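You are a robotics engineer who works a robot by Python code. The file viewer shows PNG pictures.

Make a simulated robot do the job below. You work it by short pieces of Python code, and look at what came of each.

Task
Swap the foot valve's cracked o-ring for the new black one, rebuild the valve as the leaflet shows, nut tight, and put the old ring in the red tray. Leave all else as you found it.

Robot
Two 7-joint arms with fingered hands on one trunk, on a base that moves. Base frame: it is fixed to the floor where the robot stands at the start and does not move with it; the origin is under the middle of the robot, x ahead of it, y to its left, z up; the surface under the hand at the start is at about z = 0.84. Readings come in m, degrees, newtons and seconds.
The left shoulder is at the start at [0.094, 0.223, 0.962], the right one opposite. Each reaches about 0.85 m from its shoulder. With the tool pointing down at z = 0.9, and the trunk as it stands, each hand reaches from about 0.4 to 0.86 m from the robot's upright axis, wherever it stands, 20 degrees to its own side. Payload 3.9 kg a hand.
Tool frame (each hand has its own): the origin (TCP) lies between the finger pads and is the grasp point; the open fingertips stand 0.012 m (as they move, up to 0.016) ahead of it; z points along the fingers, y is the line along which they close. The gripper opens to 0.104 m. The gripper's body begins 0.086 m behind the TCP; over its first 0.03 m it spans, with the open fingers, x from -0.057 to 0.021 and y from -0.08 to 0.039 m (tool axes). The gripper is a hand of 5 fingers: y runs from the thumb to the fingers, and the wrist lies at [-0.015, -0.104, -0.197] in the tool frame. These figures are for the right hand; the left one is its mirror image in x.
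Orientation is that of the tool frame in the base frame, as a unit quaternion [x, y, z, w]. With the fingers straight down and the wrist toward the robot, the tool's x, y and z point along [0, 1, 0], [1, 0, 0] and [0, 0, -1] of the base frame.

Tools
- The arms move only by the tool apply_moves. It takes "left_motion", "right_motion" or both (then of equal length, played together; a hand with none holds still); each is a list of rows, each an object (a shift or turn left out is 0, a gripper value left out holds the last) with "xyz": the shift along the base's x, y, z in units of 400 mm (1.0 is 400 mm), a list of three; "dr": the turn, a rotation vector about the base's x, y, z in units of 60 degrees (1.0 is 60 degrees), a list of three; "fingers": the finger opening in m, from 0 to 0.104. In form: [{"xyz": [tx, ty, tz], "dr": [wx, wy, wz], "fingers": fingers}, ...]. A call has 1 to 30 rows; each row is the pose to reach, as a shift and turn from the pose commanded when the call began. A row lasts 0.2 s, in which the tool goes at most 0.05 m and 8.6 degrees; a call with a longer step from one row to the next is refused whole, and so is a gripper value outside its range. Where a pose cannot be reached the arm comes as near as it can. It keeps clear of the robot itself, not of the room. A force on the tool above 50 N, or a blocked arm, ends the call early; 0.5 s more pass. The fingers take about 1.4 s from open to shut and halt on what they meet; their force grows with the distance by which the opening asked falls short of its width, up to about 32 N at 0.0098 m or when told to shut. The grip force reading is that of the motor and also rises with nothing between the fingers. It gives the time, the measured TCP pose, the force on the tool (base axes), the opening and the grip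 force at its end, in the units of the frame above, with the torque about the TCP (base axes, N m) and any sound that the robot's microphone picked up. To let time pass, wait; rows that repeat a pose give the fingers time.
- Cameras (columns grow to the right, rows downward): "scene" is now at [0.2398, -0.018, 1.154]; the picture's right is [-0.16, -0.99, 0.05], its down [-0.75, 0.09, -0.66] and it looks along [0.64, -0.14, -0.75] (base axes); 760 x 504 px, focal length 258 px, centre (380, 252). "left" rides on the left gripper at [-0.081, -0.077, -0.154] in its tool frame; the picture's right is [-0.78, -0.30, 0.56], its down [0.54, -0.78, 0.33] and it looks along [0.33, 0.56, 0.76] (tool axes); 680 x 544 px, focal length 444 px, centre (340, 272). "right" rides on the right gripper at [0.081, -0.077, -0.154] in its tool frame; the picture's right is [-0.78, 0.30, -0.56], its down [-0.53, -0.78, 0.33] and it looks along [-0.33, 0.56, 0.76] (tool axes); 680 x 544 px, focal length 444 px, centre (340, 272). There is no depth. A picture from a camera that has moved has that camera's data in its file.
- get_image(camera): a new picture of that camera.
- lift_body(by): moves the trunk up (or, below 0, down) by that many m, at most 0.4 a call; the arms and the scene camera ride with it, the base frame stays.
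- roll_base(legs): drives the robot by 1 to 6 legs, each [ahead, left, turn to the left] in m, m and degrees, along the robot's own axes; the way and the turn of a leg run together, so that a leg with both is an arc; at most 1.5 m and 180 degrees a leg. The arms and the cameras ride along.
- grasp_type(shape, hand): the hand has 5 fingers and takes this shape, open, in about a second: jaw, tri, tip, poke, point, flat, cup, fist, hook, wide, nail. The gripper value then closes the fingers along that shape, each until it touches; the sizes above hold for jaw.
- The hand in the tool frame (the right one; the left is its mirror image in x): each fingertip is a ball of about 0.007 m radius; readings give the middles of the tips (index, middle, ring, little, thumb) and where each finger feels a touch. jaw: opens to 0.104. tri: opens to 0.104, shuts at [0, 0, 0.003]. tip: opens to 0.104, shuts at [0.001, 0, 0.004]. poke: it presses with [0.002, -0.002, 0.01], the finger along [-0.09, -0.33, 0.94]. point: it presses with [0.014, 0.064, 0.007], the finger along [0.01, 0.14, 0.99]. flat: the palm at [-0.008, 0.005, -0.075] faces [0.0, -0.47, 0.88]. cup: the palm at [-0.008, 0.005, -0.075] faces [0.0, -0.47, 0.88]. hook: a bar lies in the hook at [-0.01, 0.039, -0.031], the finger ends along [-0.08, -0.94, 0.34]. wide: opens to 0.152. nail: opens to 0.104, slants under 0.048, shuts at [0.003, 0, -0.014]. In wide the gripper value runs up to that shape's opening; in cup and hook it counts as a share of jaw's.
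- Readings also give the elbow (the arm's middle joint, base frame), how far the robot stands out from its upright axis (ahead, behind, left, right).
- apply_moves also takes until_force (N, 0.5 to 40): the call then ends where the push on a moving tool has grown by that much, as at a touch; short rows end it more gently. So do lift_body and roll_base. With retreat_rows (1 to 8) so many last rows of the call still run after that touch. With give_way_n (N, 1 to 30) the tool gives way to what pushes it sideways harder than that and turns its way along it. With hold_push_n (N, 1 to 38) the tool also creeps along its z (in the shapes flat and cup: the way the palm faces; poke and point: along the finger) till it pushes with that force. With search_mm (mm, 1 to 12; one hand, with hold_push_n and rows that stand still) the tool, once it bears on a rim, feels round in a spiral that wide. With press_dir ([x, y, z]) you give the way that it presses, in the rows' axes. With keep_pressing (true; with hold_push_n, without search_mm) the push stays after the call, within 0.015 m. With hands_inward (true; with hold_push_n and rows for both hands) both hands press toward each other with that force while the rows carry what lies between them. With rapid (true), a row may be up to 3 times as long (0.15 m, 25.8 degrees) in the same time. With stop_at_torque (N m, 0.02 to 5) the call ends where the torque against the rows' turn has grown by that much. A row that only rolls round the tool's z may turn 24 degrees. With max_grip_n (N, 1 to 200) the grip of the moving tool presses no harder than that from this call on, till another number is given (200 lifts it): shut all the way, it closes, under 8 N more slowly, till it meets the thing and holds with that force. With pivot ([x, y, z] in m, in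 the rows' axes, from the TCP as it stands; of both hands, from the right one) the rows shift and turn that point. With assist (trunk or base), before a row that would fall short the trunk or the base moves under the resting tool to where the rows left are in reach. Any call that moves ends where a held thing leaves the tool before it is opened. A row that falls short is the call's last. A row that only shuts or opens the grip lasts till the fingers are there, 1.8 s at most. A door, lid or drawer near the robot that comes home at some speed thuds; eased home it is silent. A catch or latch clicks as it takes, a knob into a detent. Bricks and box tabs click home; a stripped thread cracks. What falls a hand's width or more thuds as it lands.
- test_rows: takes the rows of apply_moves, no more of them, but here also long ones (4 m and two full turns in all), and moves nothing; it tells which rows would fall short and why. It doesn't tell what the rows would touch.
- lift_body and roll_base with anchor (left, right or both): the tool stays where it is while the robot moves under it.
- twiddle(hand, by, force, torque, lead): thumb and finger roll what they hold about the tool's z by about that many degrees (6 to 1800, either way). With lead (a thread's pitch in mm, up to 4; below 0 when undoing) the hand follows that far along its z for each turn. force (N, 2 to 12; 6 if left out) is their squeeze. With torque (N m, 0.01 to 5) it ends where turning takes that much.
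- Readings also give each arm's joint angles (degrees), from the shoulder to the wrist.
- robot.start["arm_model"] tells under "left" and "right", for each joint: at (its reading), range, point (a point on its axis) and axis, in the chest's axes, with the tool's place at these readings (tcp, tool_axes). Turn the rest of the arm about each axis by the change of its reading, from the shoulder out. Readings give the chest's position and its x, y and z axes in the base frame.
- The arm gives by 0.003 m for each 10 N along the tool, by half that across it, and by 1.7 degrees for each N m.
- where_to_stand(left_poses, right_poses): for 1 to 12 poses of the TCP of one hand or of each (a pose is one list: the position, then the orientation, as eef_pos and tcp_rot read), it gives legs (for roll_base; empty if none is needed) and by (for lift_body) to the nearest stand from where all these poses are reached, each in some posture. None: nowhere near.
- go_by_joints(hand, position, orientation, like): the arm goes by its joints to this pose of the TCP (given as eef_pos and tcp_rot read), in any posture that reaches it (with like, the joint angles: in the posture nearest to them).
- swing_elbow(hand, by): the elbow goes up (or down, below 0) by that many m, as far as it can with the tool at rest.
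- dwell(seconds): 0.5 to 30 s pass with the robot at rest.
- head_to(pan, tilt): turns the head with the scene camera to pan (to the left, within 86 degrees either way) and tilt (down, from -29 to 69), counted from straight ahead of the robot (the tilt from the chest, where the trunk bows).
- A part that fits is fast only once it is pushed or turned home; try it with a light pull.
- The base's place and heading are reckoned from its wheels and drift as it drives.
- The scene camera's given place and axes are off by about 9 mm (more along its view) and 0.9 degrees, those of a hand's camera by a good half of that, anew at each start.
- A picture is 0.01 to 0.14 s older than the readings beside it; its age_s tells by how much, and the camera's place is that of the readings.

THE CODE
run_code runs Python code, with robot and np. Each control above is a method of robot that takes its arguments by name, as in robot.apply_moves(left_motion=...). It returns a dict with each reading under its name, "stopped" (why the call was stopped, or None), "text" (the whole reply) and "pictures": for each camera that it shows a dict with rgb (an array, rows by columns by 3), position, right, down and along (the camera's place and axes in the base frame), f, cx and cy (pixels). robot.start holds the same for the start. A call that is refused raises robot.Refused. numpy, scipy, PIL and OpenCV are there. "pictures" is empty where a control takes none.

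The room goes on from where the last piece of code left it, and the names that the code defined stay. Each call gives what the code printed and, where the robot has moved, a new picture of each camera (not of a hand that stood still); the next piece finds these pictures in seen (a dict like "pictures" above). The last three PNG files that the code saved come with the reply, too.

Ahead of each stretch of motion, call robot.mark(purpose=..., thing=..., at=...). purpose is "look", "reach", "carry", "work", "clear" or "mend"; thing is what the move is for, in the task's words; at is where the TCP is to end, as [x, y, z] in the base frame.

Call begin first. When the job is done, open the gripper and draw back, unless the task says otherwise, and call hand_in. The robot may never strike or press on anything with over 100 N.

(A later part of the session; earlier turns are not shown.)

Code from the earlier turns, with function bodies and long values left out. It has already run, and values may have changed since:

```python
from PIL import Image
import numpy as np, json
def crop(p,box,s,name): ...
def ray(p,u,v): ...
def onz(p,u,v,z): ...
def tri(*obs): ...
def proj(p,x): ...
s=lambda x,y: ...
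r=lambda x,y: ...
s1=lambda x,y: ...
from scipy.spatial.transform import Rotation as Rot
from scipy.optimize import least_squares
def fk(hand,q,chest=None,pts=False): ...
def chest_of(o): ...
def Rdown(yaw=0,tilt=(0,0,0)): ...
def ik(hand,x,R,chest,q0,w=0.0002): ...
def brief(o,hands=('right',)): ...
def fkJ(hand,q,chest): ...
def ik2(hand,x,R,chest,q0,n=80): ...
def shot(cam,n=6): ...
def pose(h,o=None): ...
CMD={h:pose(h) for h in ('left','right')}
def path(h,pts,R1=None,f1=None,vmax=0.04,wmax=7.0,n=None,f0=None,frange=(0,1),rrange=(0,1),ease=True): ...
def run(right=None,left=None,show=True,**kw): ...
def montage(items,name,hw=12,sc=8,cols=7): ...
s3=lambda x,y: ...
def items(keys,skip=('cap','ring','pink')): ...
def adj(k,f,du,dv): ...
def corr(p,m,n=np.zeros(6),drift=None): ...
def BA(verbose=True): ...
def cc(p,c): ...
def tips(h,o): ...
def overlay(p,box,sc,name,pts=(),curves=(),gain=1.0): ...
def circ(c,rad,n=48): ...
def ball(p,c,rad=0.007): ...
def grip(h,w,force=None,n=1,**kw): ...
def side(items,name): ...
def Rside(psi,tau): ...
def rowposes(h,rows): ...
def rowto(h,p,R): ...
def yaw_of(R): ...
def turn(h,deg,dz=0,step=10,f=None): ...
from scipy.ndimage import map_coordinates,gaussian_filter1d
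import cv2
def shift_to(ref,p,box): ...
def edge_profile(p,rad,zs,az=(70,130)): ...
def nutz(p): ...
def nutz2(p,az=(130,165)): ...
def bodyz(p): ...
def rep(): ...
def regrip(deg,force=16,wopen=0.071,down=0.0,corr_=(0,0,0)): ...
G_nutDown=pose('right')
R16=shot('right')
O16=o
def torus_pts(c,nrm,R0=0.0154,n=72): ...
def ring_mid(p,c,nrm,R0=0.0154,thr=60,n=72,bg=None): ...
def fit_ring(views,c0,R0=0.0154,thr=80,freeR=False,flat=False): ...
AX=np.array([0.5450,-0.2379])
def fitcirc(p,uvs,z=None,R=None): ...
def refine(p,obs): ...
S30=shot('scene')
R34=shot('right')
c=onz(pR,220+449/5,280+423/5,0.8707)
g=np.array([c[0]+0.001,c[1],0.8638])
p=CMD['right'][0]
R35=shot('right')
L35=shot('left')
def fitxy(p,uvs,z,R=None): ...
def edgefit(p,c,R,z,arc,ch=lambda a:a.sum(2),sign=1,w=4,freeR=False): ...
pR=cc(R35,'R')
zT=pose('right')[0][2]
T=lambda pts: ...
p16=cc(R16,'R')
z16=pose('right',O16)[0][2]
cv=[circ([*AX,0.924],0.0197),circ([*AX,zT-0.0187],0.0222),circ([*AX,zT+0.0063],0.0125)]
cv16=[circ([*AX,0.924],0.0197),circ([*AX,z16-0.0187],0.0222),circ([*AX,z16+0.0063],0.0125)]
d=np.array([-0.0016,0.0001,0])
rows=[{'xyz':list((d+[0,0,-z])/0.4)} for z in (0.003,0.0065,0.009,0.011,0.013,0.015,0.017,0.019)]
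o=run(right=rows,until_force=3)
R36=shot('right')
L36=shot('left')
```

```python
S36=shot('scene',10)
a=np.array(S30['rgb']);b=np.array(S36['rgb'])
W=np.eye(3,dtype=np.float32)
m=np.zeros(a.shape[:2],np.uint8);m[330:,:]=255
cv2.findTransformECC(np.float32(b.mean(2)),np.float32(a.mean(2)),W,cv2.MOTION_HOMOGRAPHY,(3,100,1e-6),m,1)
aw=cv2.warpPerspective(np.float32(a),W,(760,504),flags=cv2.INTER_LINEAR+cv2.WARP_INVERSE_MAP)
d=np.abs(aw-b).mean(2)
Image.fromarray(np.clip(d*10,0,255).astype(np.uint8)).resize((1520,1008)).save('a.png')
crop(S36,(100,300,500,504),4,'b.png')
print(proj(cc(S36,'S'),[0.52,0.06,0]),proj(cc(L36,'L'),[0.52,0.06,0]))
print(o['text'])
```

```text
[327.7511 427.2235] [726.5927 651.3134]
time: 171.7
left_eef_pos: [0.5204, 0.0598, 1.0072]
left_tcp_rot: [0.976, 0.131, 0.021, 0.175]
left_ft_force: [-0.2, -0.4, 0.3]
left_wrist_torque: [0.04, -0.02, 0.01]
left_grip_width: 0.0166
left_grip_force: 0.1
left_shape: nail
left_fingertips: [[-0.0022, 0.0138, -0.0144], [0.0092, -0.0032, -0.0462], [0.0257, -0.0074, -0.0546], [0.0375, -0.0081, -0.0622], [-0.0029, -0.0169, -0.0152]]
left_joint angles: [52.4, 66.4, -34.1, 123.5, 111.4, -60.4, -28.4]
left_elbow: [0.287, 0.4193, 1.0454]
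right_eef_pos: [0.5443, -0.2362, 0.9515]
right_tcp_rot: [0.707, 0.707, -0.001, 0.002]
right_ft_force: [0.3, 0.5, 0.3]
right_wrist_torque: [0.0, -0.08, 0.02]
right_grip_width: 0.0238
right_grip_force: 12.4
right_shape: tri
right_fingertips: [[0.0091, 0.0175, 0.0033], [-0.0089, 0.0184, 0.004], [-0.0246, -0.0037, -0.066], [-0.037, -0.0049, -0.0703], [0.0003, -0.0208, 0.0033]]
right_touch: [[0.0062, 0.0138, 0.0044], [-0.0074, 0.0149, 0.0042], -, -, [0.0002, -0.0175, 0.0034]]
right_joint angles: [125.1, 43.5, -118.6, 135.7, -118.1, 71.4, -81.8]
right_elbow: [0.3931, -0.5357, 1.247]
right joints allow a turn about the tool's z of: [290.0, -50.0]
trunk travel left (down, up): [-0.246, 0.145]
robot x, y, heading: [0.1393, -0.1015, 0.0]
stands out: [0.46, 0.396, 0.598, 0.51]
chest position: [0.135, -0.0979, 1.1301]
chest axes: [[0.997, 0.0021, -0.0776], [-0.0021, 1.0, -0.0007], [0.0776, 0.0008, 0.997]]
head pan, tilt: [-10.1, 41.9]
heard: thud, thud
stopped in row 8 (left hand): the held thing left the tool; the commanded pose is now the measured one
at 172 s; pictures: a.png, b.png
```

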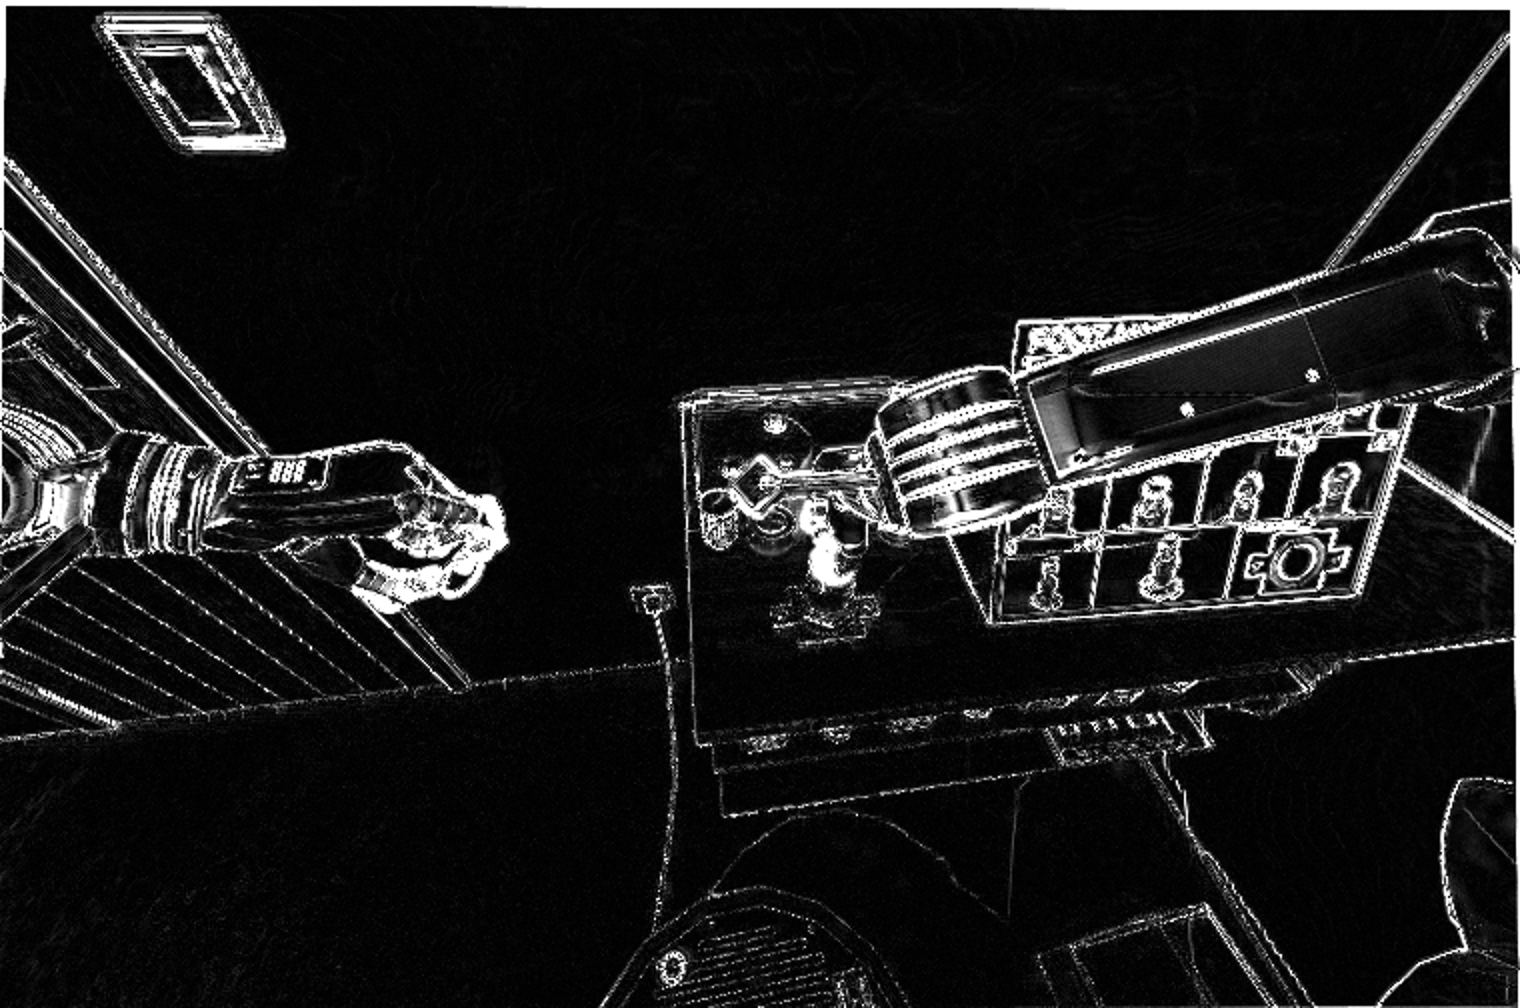

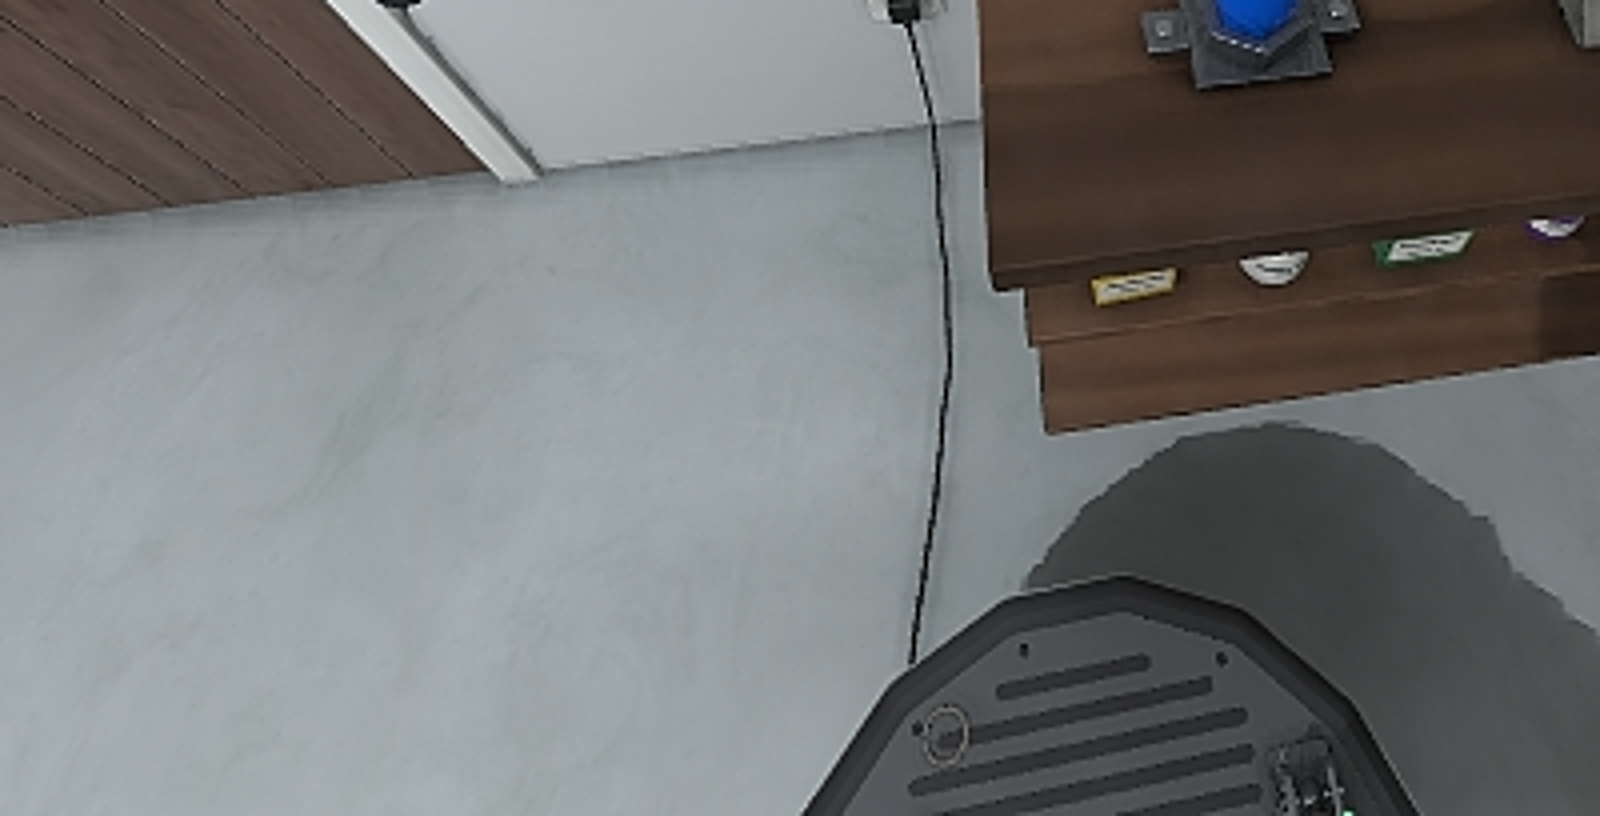

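```python
CMD['right']=pose('right');CMD['left']=pose('left');p=CMD['right'][0];g=G_nutDown[0]
robot.mark(purpose='reach',thing='nut',at=list(g))
rows=[{'fingers':0.034},{'fingers':0.046}]+path('right',[p+[0,0,0.03],[0.59,-0.223,0.992],[0.648,-0.204,0.96],[g[0],g[1],0.915],[g[0],g[1],0.882]],Rdown(0),f0=0.046,f1=0.07,frange=(0.1,0.6),n=13)
print([np.round(q,3).tolist() for q,R in rowposes('right',rows[2:])])
o=run(right=rows)
R37=shot('right');L37=shot('left');O37=o
pR=cc(R37,'R')
print(edgefit(pR,g,0.0172,0.8655,(-60,170),ch=lambda a:a[:,:,2],sign=1,w=8,freeR=True))
side([(pR,(215,275,385,445),5,dict(gain=1.3,curves=[circ([g[0],g[1],0.8655],0.0172),circ([g[0],g[1],0.8655],0.028)])),(cc(L37,'L'),(344,87,444,187),9,dict(gain=1.5))],'a.png')
```

```text
[[0.544, -0.236, 0.965], [0.544, -0.236, 0.979], [0.549, -0.235, 0.986], [0.57, -0.229, 0.99], [0.593, -0.222, 0.992], [0.613, -0.215, 0.986], [0.633, -0.209, 0.974], [0.648, -0.204, 0.96], [0.657, -0.201, 0.943], [0.663, -0.2, 0.924], [0.664, -0.199, 0.907], [0.664, -0.199, 0.893], [0.664, -0.199, 0.882]]
t 176.7 stopped: None
right pos [0.664, -0.2008, 0.8811] q [0.707, 0.707, 0.001, 0.0] F [1.2, -0.2, -0.1] T [-0.02, -0.02, -0.02] w 0.0681 gf 0.1 
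  j [110.7, 30.6, -120.0, 108.1, -123.9, 60.0, -88.0] elbow [0.4553, -0.473, 1.2039]
  > right joints allow a turn about the tool's z of: [310.0, -40.0]
(array([ 0.6649, -0.2019,  0.0177]), 1e-05)
at 177 s; pictures: scene, right, left, a.png
```

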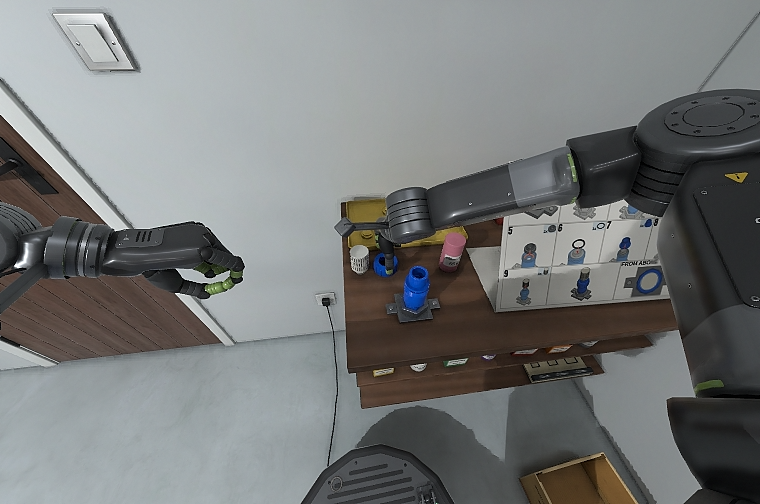

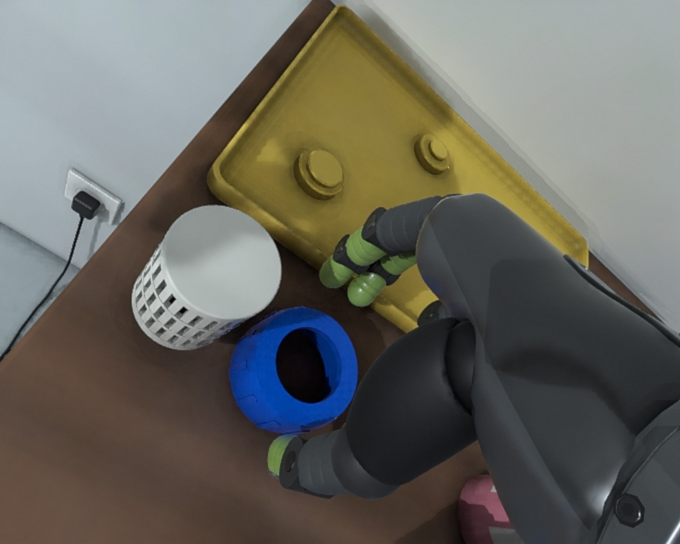

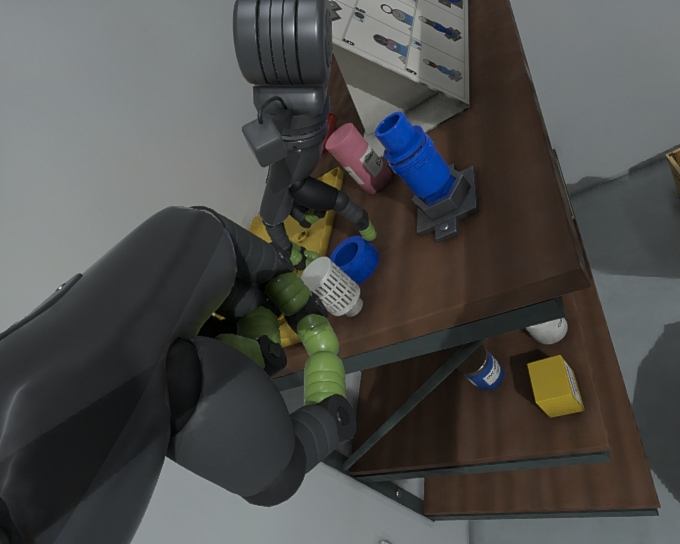

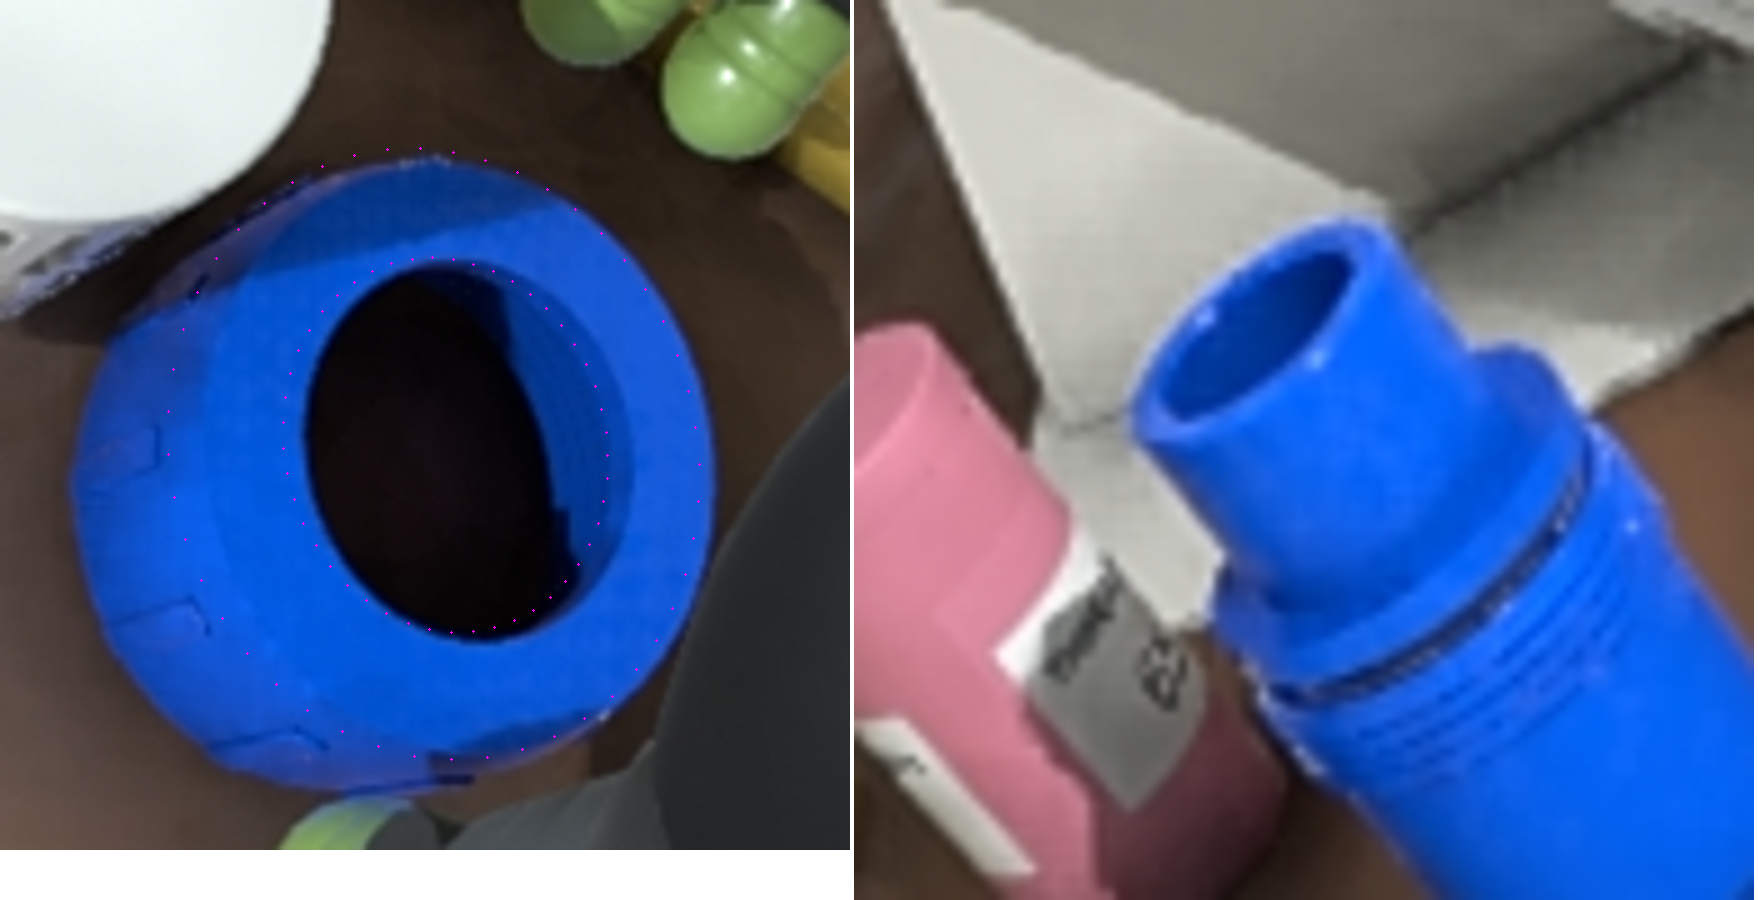

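```python
CMD['right']=pose('right')
g=np.array([0.6655,-0.2016,0.8555])
o=run(right=path('right',[g+[0,0,0.01],g],Rdown(0),n=5),until_force=4)
o=run(right=[{'fingers':0.0}],max_grip_n=18)
robot.mark(purpose='carry',thing='nut',at=[*AX,0.9355])
p=CMD['right'][0]
rows=path('right',[p+[0,0,0.045],[0.655,-0.205,0.955],[0.60,-0.222,0.995],[0.551,-0.236,0.993],[0.5450,-0.2376,0.98]],Rdown(40),n=16,rrange=(0.3,0.9))
print([np.round(q,3).tolist() for q,R in rowposes('right',rows)])
o=run(right=rows)
R38=shot('right');L38=shot('left');O38=o
pR=cc(R38,'R');pt=pose('right')[0]
cv=[circ([pt[0],pt[1],pt[2]+0.010],0.0177),circ([*AX,0.9585],0.0125),circ([*AX,0.9585],0.0163),circ([*AX,0.8795],0.023)]
side([(pR,(205,275,395,445),4.5,dict(gain=1.3,curves=cv)),(cc(L38,'L'),(334,67,444,177),8,dict(gain=1.5))],'a.png')
```

```text
t 178.3 stopped: None
right pos [0.6676, -0.2017, 0.8558] q [0.707, 0.707, 0.001, 0.0] F [0.5, -0.7, 0.1] T [0.02, 0.02, 0.01] w 0.0681 gf 0.0 
  j [107.5, 30.0, -120.9, 106.8, -127.5, 58.9, -86.3] elbow [0.4602, -0.4715, 1.1871]
  > right joints allow a turn about the tool's z of: [300.0, -40.0]
t 179.9 stopped: None
right pos [0.6675, -0.2019, 0.8555] q [0.707, 0.707, 0.001, 0.0] F [0.1, 0.3, 0.3] T [-0.01, -0.02, -0.01] w 0.0487 gf 18.2 
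  j [107.5, 30.1, -120.9, 106.8, -127.5, 58.9, -86.3] elbow [0.4602, -0.4715, 1.1871]
  > right_touch: [[0.008, 0.0284, 0.0039], [-0.0086, 0.0289, 0.0042], -, -, [0.0007, -0.0277, 0.0031]]
  > right joints allow a turn about the tool's z of: [300.0, -40.0]
[[0.666, -0.202, 0.864], [0.666, -0.202, 0.875], [0.666, -0.202, 0.889], [0.665, -0.202, 0.903], [0.664, -0.202, 0.921], [0.66, -0.203, 0.939], [0.655, -0.205, 0.954], [0.646, -0.208, 0.968], [0.632, -0.212, 0.982], [0.615, -0.217, 0.992], [0.599, -0.222, 0.995], [0.582, -0.227, 0.995], [0.566, -0.232, 0.994], [0.554, -0.235, 0.993], [0.548, -0.237, 0.99], [0.545, -0.238, 0.98]]
t 183.6 stopped: None
right pos [0.5456, -0.2371, 0.9796] q [0.424, 0.906, -0.001, -0.001] F [-0.2, -0.6, -0.1] T [0.02, -0.01, 0.01] w 0.0479 gf 17.8 
  j [127.2, 56.4, -116.7, 129.6, -97.6, 48.7, -141.9] elbow [0.3484, -0.5893, 1.2232]
  > right_touch: [[0.0085, 0.0286, 0.0036], [-0.0087, 0.0283, 0.0046], -, -, [-0.0004, -0.0268, 0.0034]]
  > right joints allow a turn about the tool's z of: [330.0, -10.0]
at 184 s; pictures: scene, right, a.png
```

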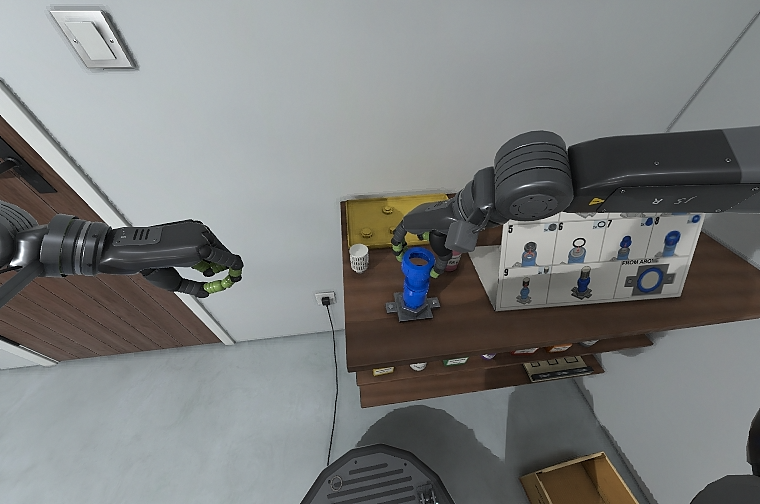

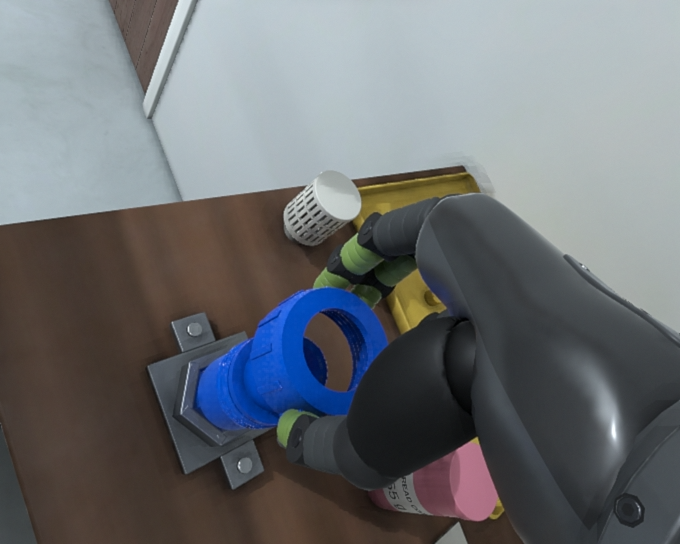

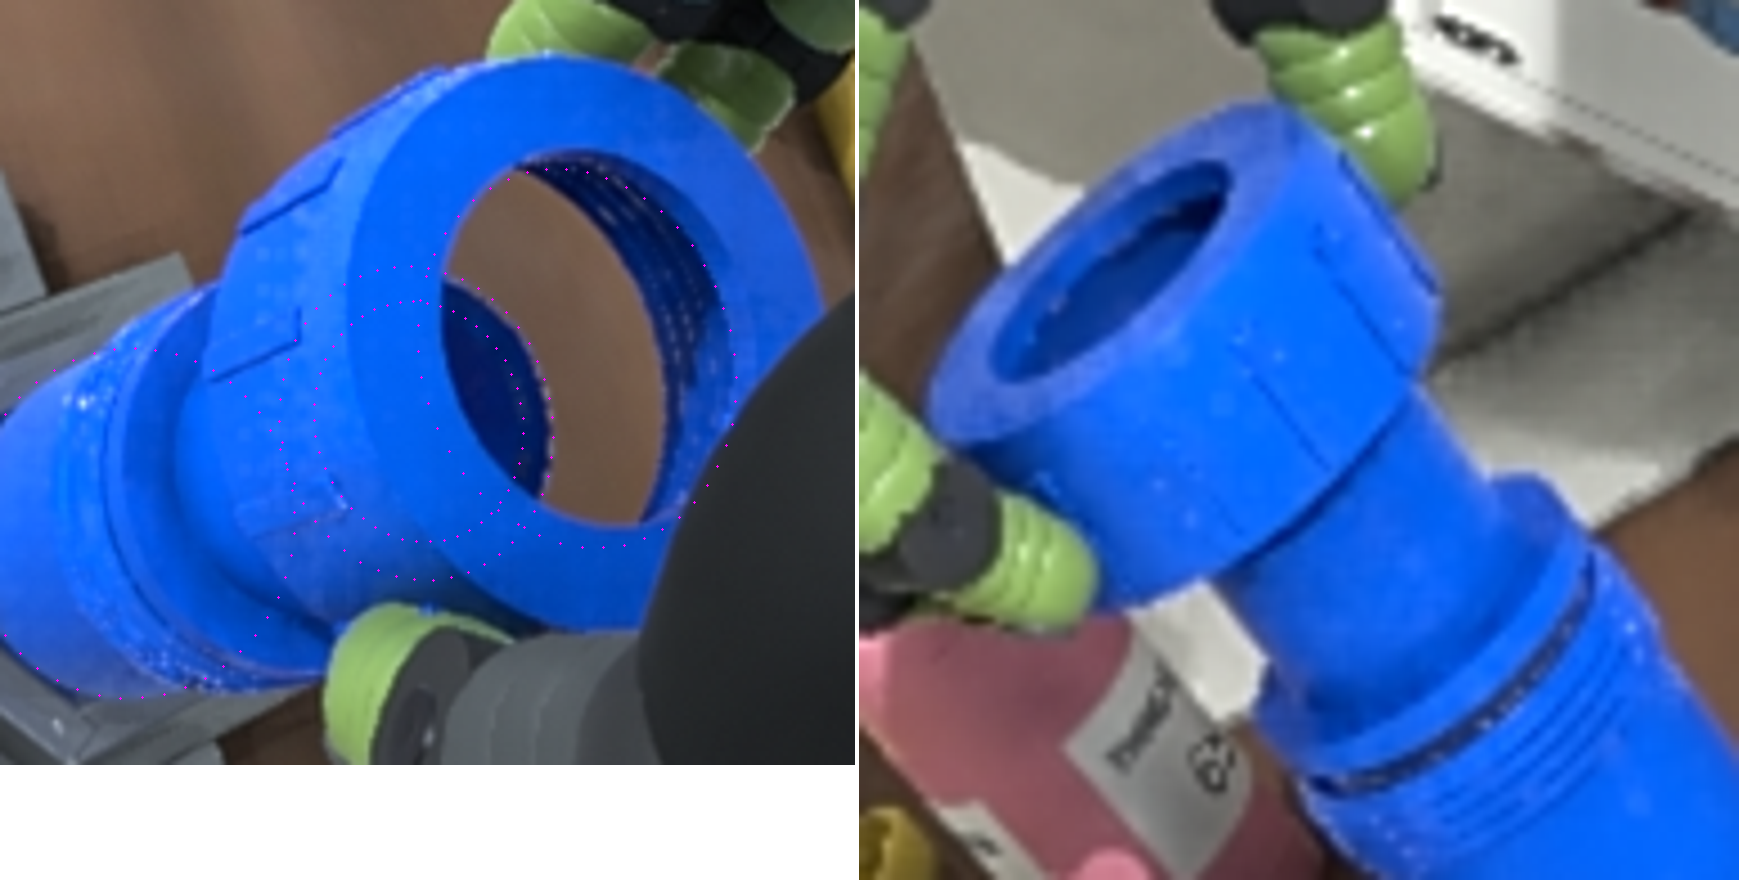

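```python
h,e=edgefit(pR,pt+[0.002,0.001,0],0.0177,pt[2]+0.010,(120,260),ch=lambda a:a[:,:,2],sign=1,w=8);print('nut hole',h,e)
print(fitxy(pR,[(205+x/4.5,275+y/4.5) for x,y in ((441,310),(465,215),(520,167),(590,150),(660,177),(720,240),(470,430),(540,503),(620,525))],pt[2]+0.010))
t,e=edgefit(pR,AX,0.0163,0.9585,(-40,30),ch=lambda a:a[:,:,0],sign=1,w=4);print('tail',t,e)
d=AX-h[:2];print(d)
d=np.r_[d,0];p=CMD['right'][0]
o=run(right=path('right',[p+d+[0,0,-0.008],p+d+[0,0,-0.0225]],n=5),until_force=3)
R39=shot('right');L39=shot('left');O39=o
pR=cc(R39,'R');pt=pose('right')[0]
cv=[circ([*AX,pt[2]+0.010],0.0177),circ([*AX,0.9585],0.0125),circ([*AX,0.9585],0.0163)]
side([(pR,(235,275,395,445),5,dict(gain=1.3,curves=cv)),(cc(L39,'L'),(334,77,444,187),8,dict(gain=1.5))],'a.png')
```

```text
nut hole [ 0.5487 -0.2362  0.0177] 0.0
(array([ 0.5487, -0.2363,  0.0178]), 0.00025)
tail [ 0.5441 -0.2383  0.0163] 0.00011
[-0.0037 -0.0017]
t 185.2 stopped: None
right pos [0.5432, -0.2382, 0.9588] q [0.423, 0.906, -0.001, -0.002] F [0.5, 0.0, -0.1] T [0.0, 0.01, 0.01] w 0.0479 gf 18.3 
  j [124.3, 56.9, -117.9, 131.0, -102.9, 47.4, -139.4] elbow [0.3494, -0.5861, 1.2128]
  > right_touch: [[0.0078, 0.0279, 0.0035], [-0.0081, 0.0278, 0.0038], -, -, [0.0003, -0.0269, 0.0029]]
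  > right joints allow a turn about the tool's z of: [330.0, -10.0]
at 185 s; pictures: scene, right, a.png
```

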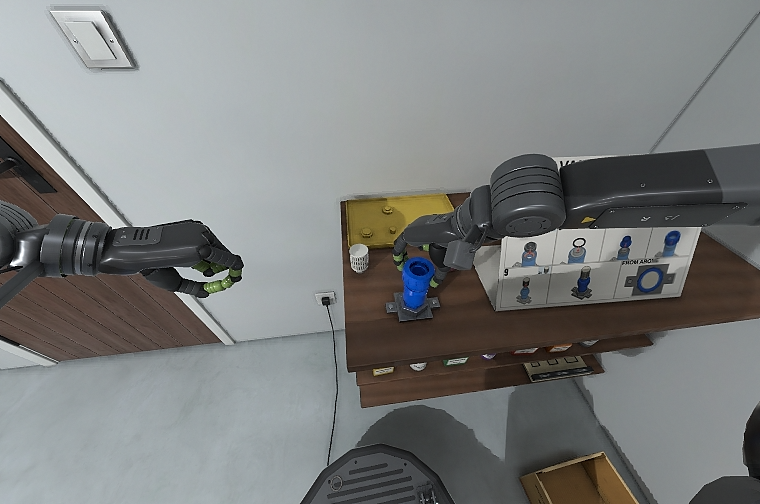

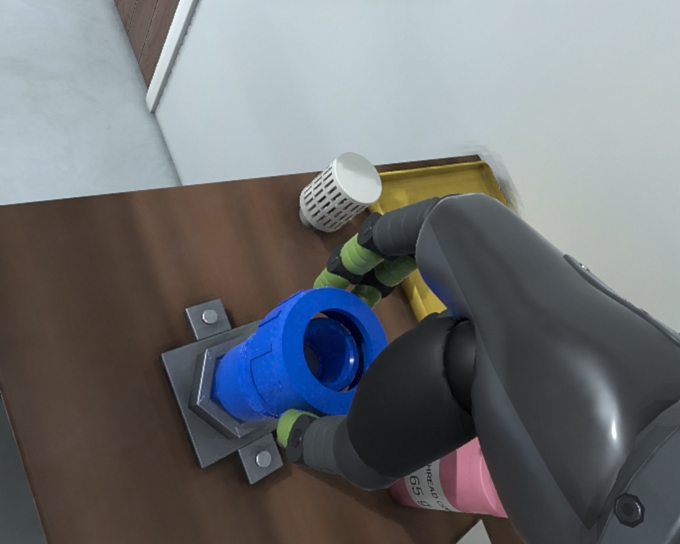

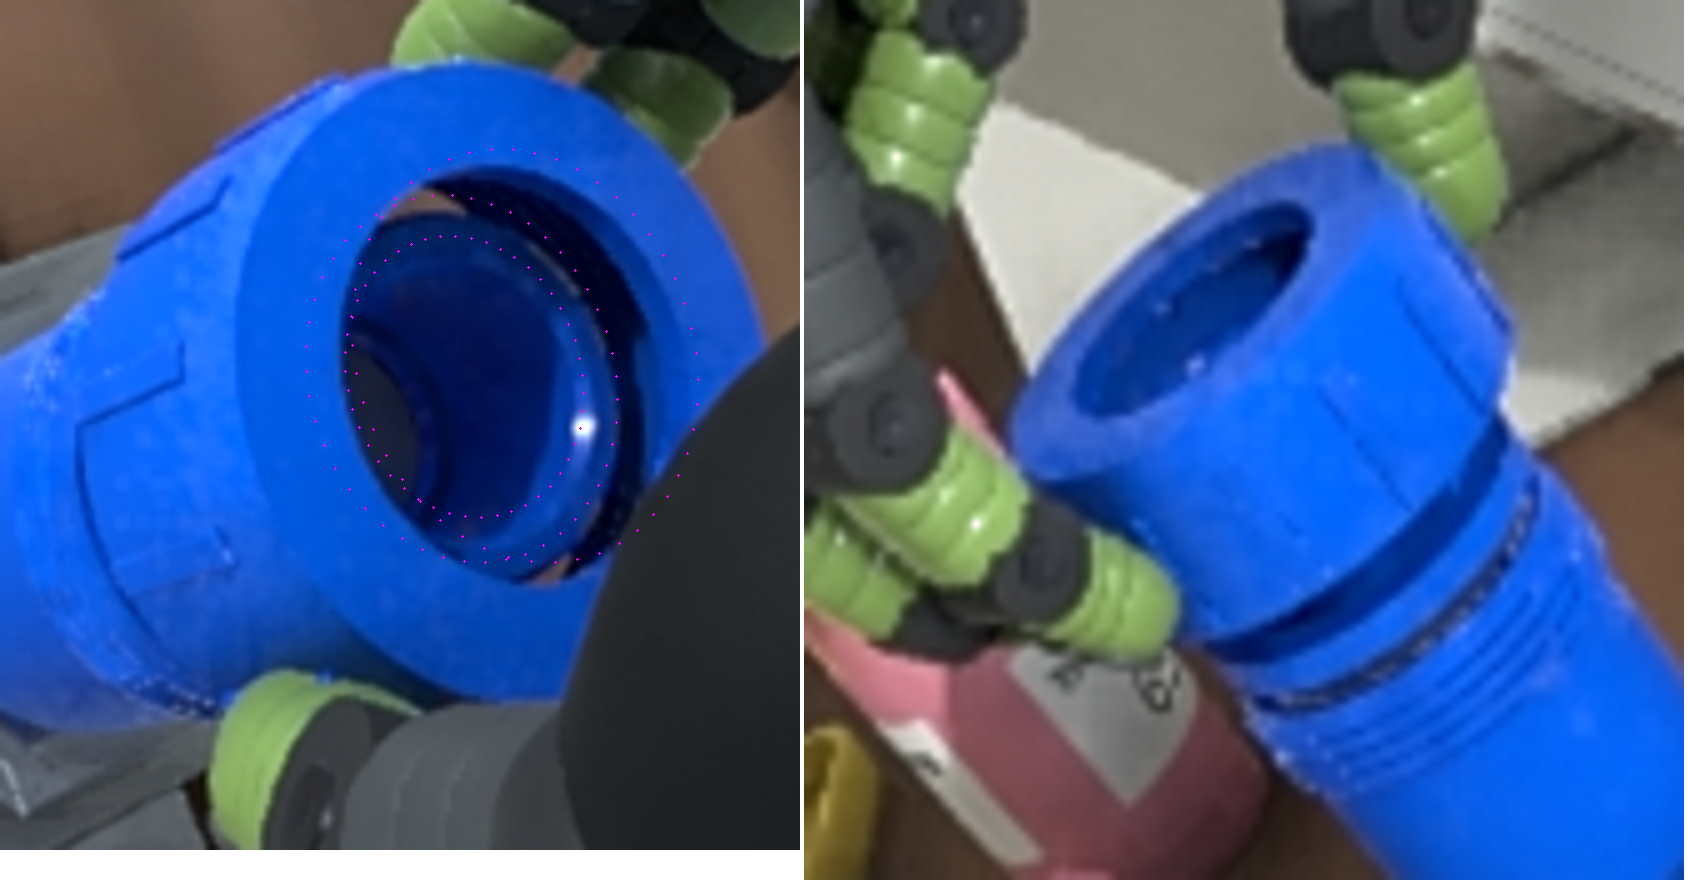

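```python
robot.mark(purpose='work',thing='nut',at=[*AX,0.9355])
p=CMD['right'][0]
o=run(right=path('right',[p+[0,0,-0.027]],n=10,ease=False),until_force=3)
R40=shot('right');L40=shot('left');O40=o
side([(cc(R40,'R'),(215,275,395,445),4.5,dict(gain=1.3)),(cc(L40,'L'),(344,87,454,197),8,dict(gain=1.5))],'a.png')
```

```text
t 187.8 stopped: stopped in row 10 (right hand): the force on the tool changed by as much as was asked; the commanded pose now lies on the row's line, as far along as the tool got
right pos [0.5431, -0.2395, 0.9373] q [0.424, 0.905, 0.0, -0.001] F [0.9, 0.9, 1.0] T [0.11, -0.09, 0.0] w 0.0428 gf 17.9 
  j [120.8, 57.1, -118.7, 131.3, -108.2, 45.9, -137.2] elbow [0.3533, -0.5874, 1.2022]
  > right_touch: [[0.0086, 0.0278, 0.0044], [-0.007, 0.0288, 0.0061], -, -, [0.0004, -0.0271, 0.0036]]
  > right joints allow a turn about the tool's z of: [330.0, -10.0]
  > stopped in row 10 (right hand): the force on the tool changed by as much as was asked; the commanded pose now lies on the row's line, as far along as the tool got
at 188 s; pictures: scene, right, a.png
```

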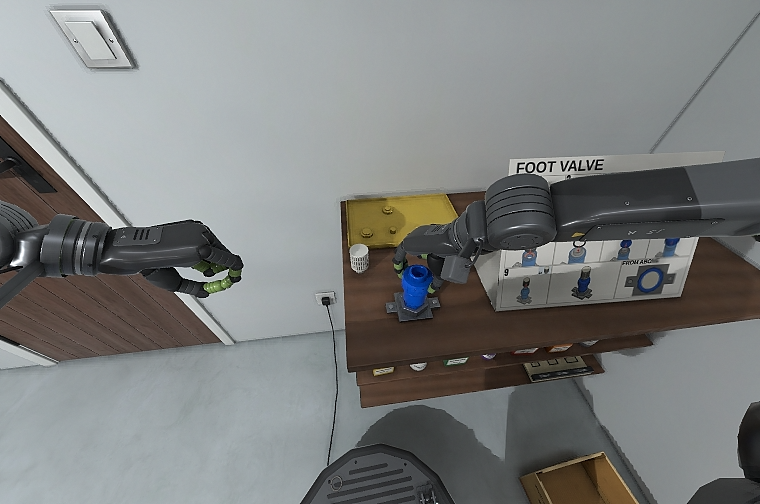

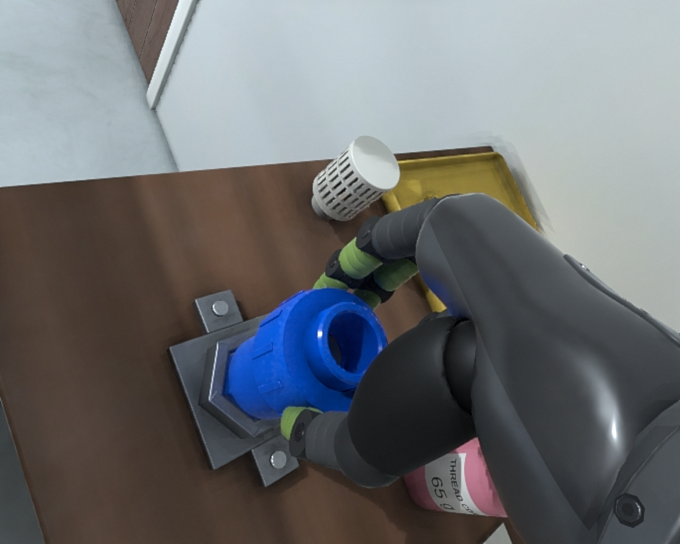

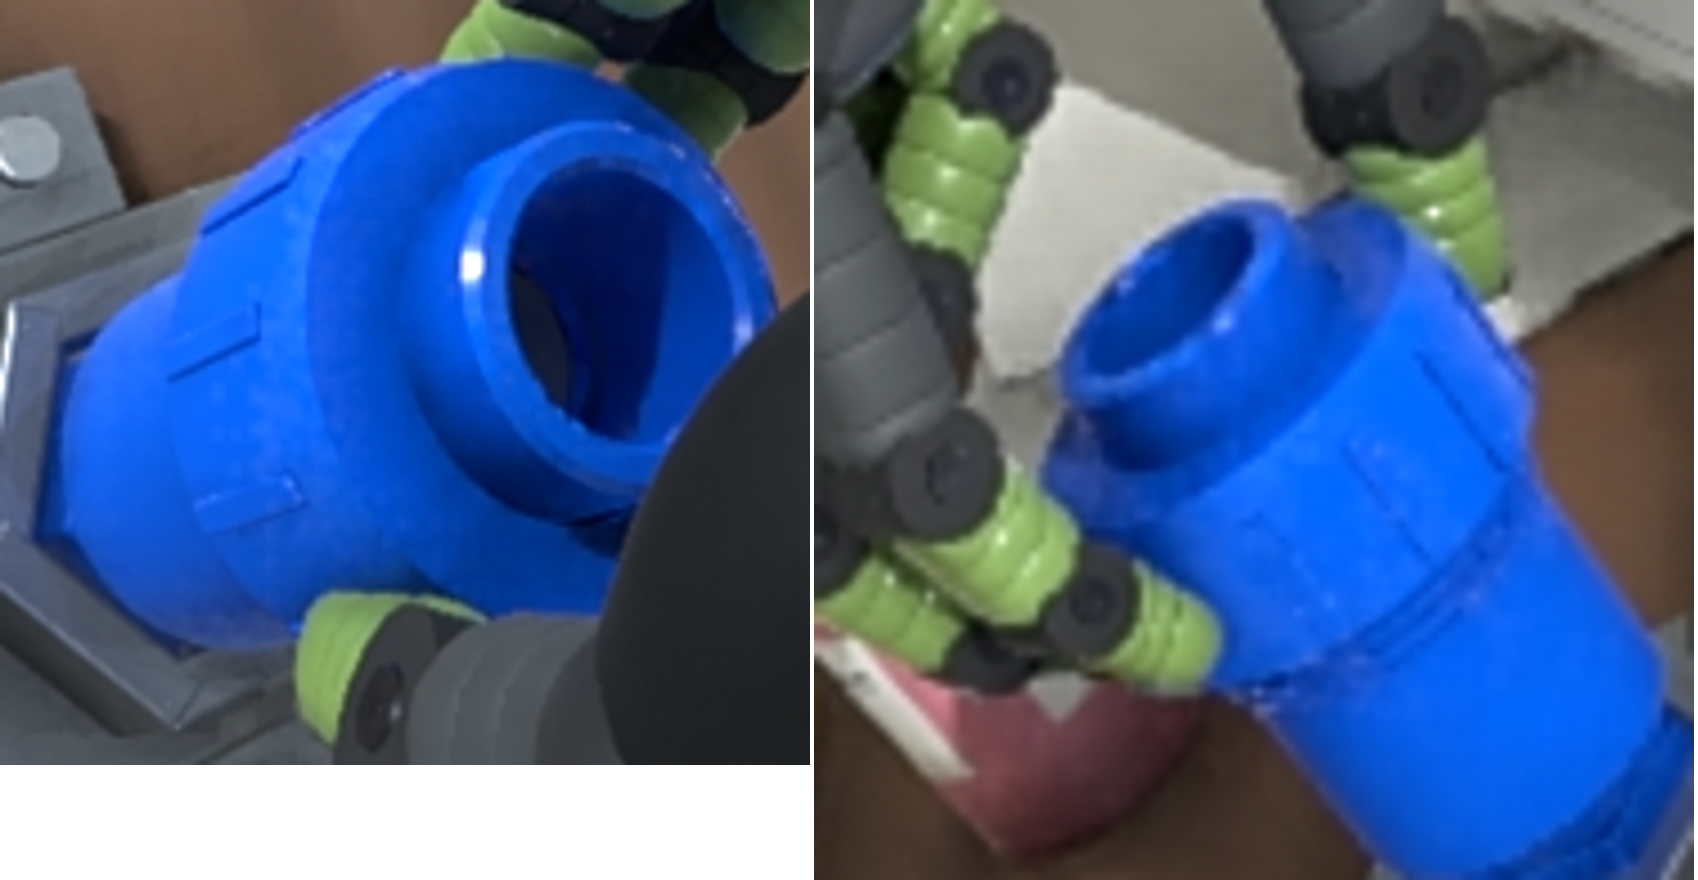

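```python
pR=cc(R40,'R');pt=pose('right')[0]
t=fitxy(pR,[(215+x/4.5,275+y/4.5) for x,y in ((508,270),(525,200),(590,157),(660,185),(720,260),(730,330),(530,370),(580,425),(635,440))],0.9585);print(t,pt)
piv=np.r_[t[0][:2]-pt[:2],0];print(piv)
def turn_p(deg,dz,piv,step=14,pre=0.0):
    n=int(np.ceil(abs(deg)/step));rows=[]
    for i in range(1,n+1):
        Rz=Rot.from_euler('z',deg*i/n,degrees=True).as_matrix()
        rows.append({'xyz':list(map(float,(piv-Rz@piv+[0,0,dz*i/n-pre])/0.4)),'dr':[0,0,float(deg*i/n/60)]})
    return rows
rows=turn_p(-125,-0.001,piv*0.8,step=12,pre=0.0012)
print(robot.test_rows(right_motion=rows)['text'][:200])
o=run(right=rows,stop_at_torque=0.6);TIN=40-yaw_of(pose('right')[1]);print(TIN)
L41=shot('left');R41=shot('right',3)
side([(cc(L40,'L'),(344,87,454,197),8,dict(gain=1.5)),(cc(L41,'L'),(344,87,454,197),8,dict(gain=1.5))],'a.png')
```

```text
(array([ 0.5447, -0.238 ,  0.0127]), 0.00051) [ 0.5431 -0.2395  0.9373]
[0.0016 0.0015 0.    ]
every row is in reach
right fingertips at the last pose, as now bent (base frame): [[0.555, -0.265, 0.929], [0.537, -0.266, 0.929], [0.518, -0.234, 0.999], [0.506, -0.234, 1.003], [0.541, -0.207, 0.93
t 190.4 stopped: None
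right pos [0.5445, -0.2378, 0.9348] q [0.999, 0.043, 0.003, 0.002] F [-1.4, -2.4, 4.2] T [-0.11, -0.04, 0.0] w 0.043 gf 18.1 
  j [121.0, 17.7, -118.0, 110.9, -79.2, 100.9, -10.8] elbow [0.465, -0.4083, 1.257]
  > right_touch: [[0.0098, 0.0274, 0.0035], [-0.0069, 0.0295, 0.0078], -, -, [0.0001, -0.028, 0.0032]]
  > right joints allow a turn about the tool's z of: [200.0, -130.0]
125.07138300994856
at 190 s; pictures: scene, right, a.png
```

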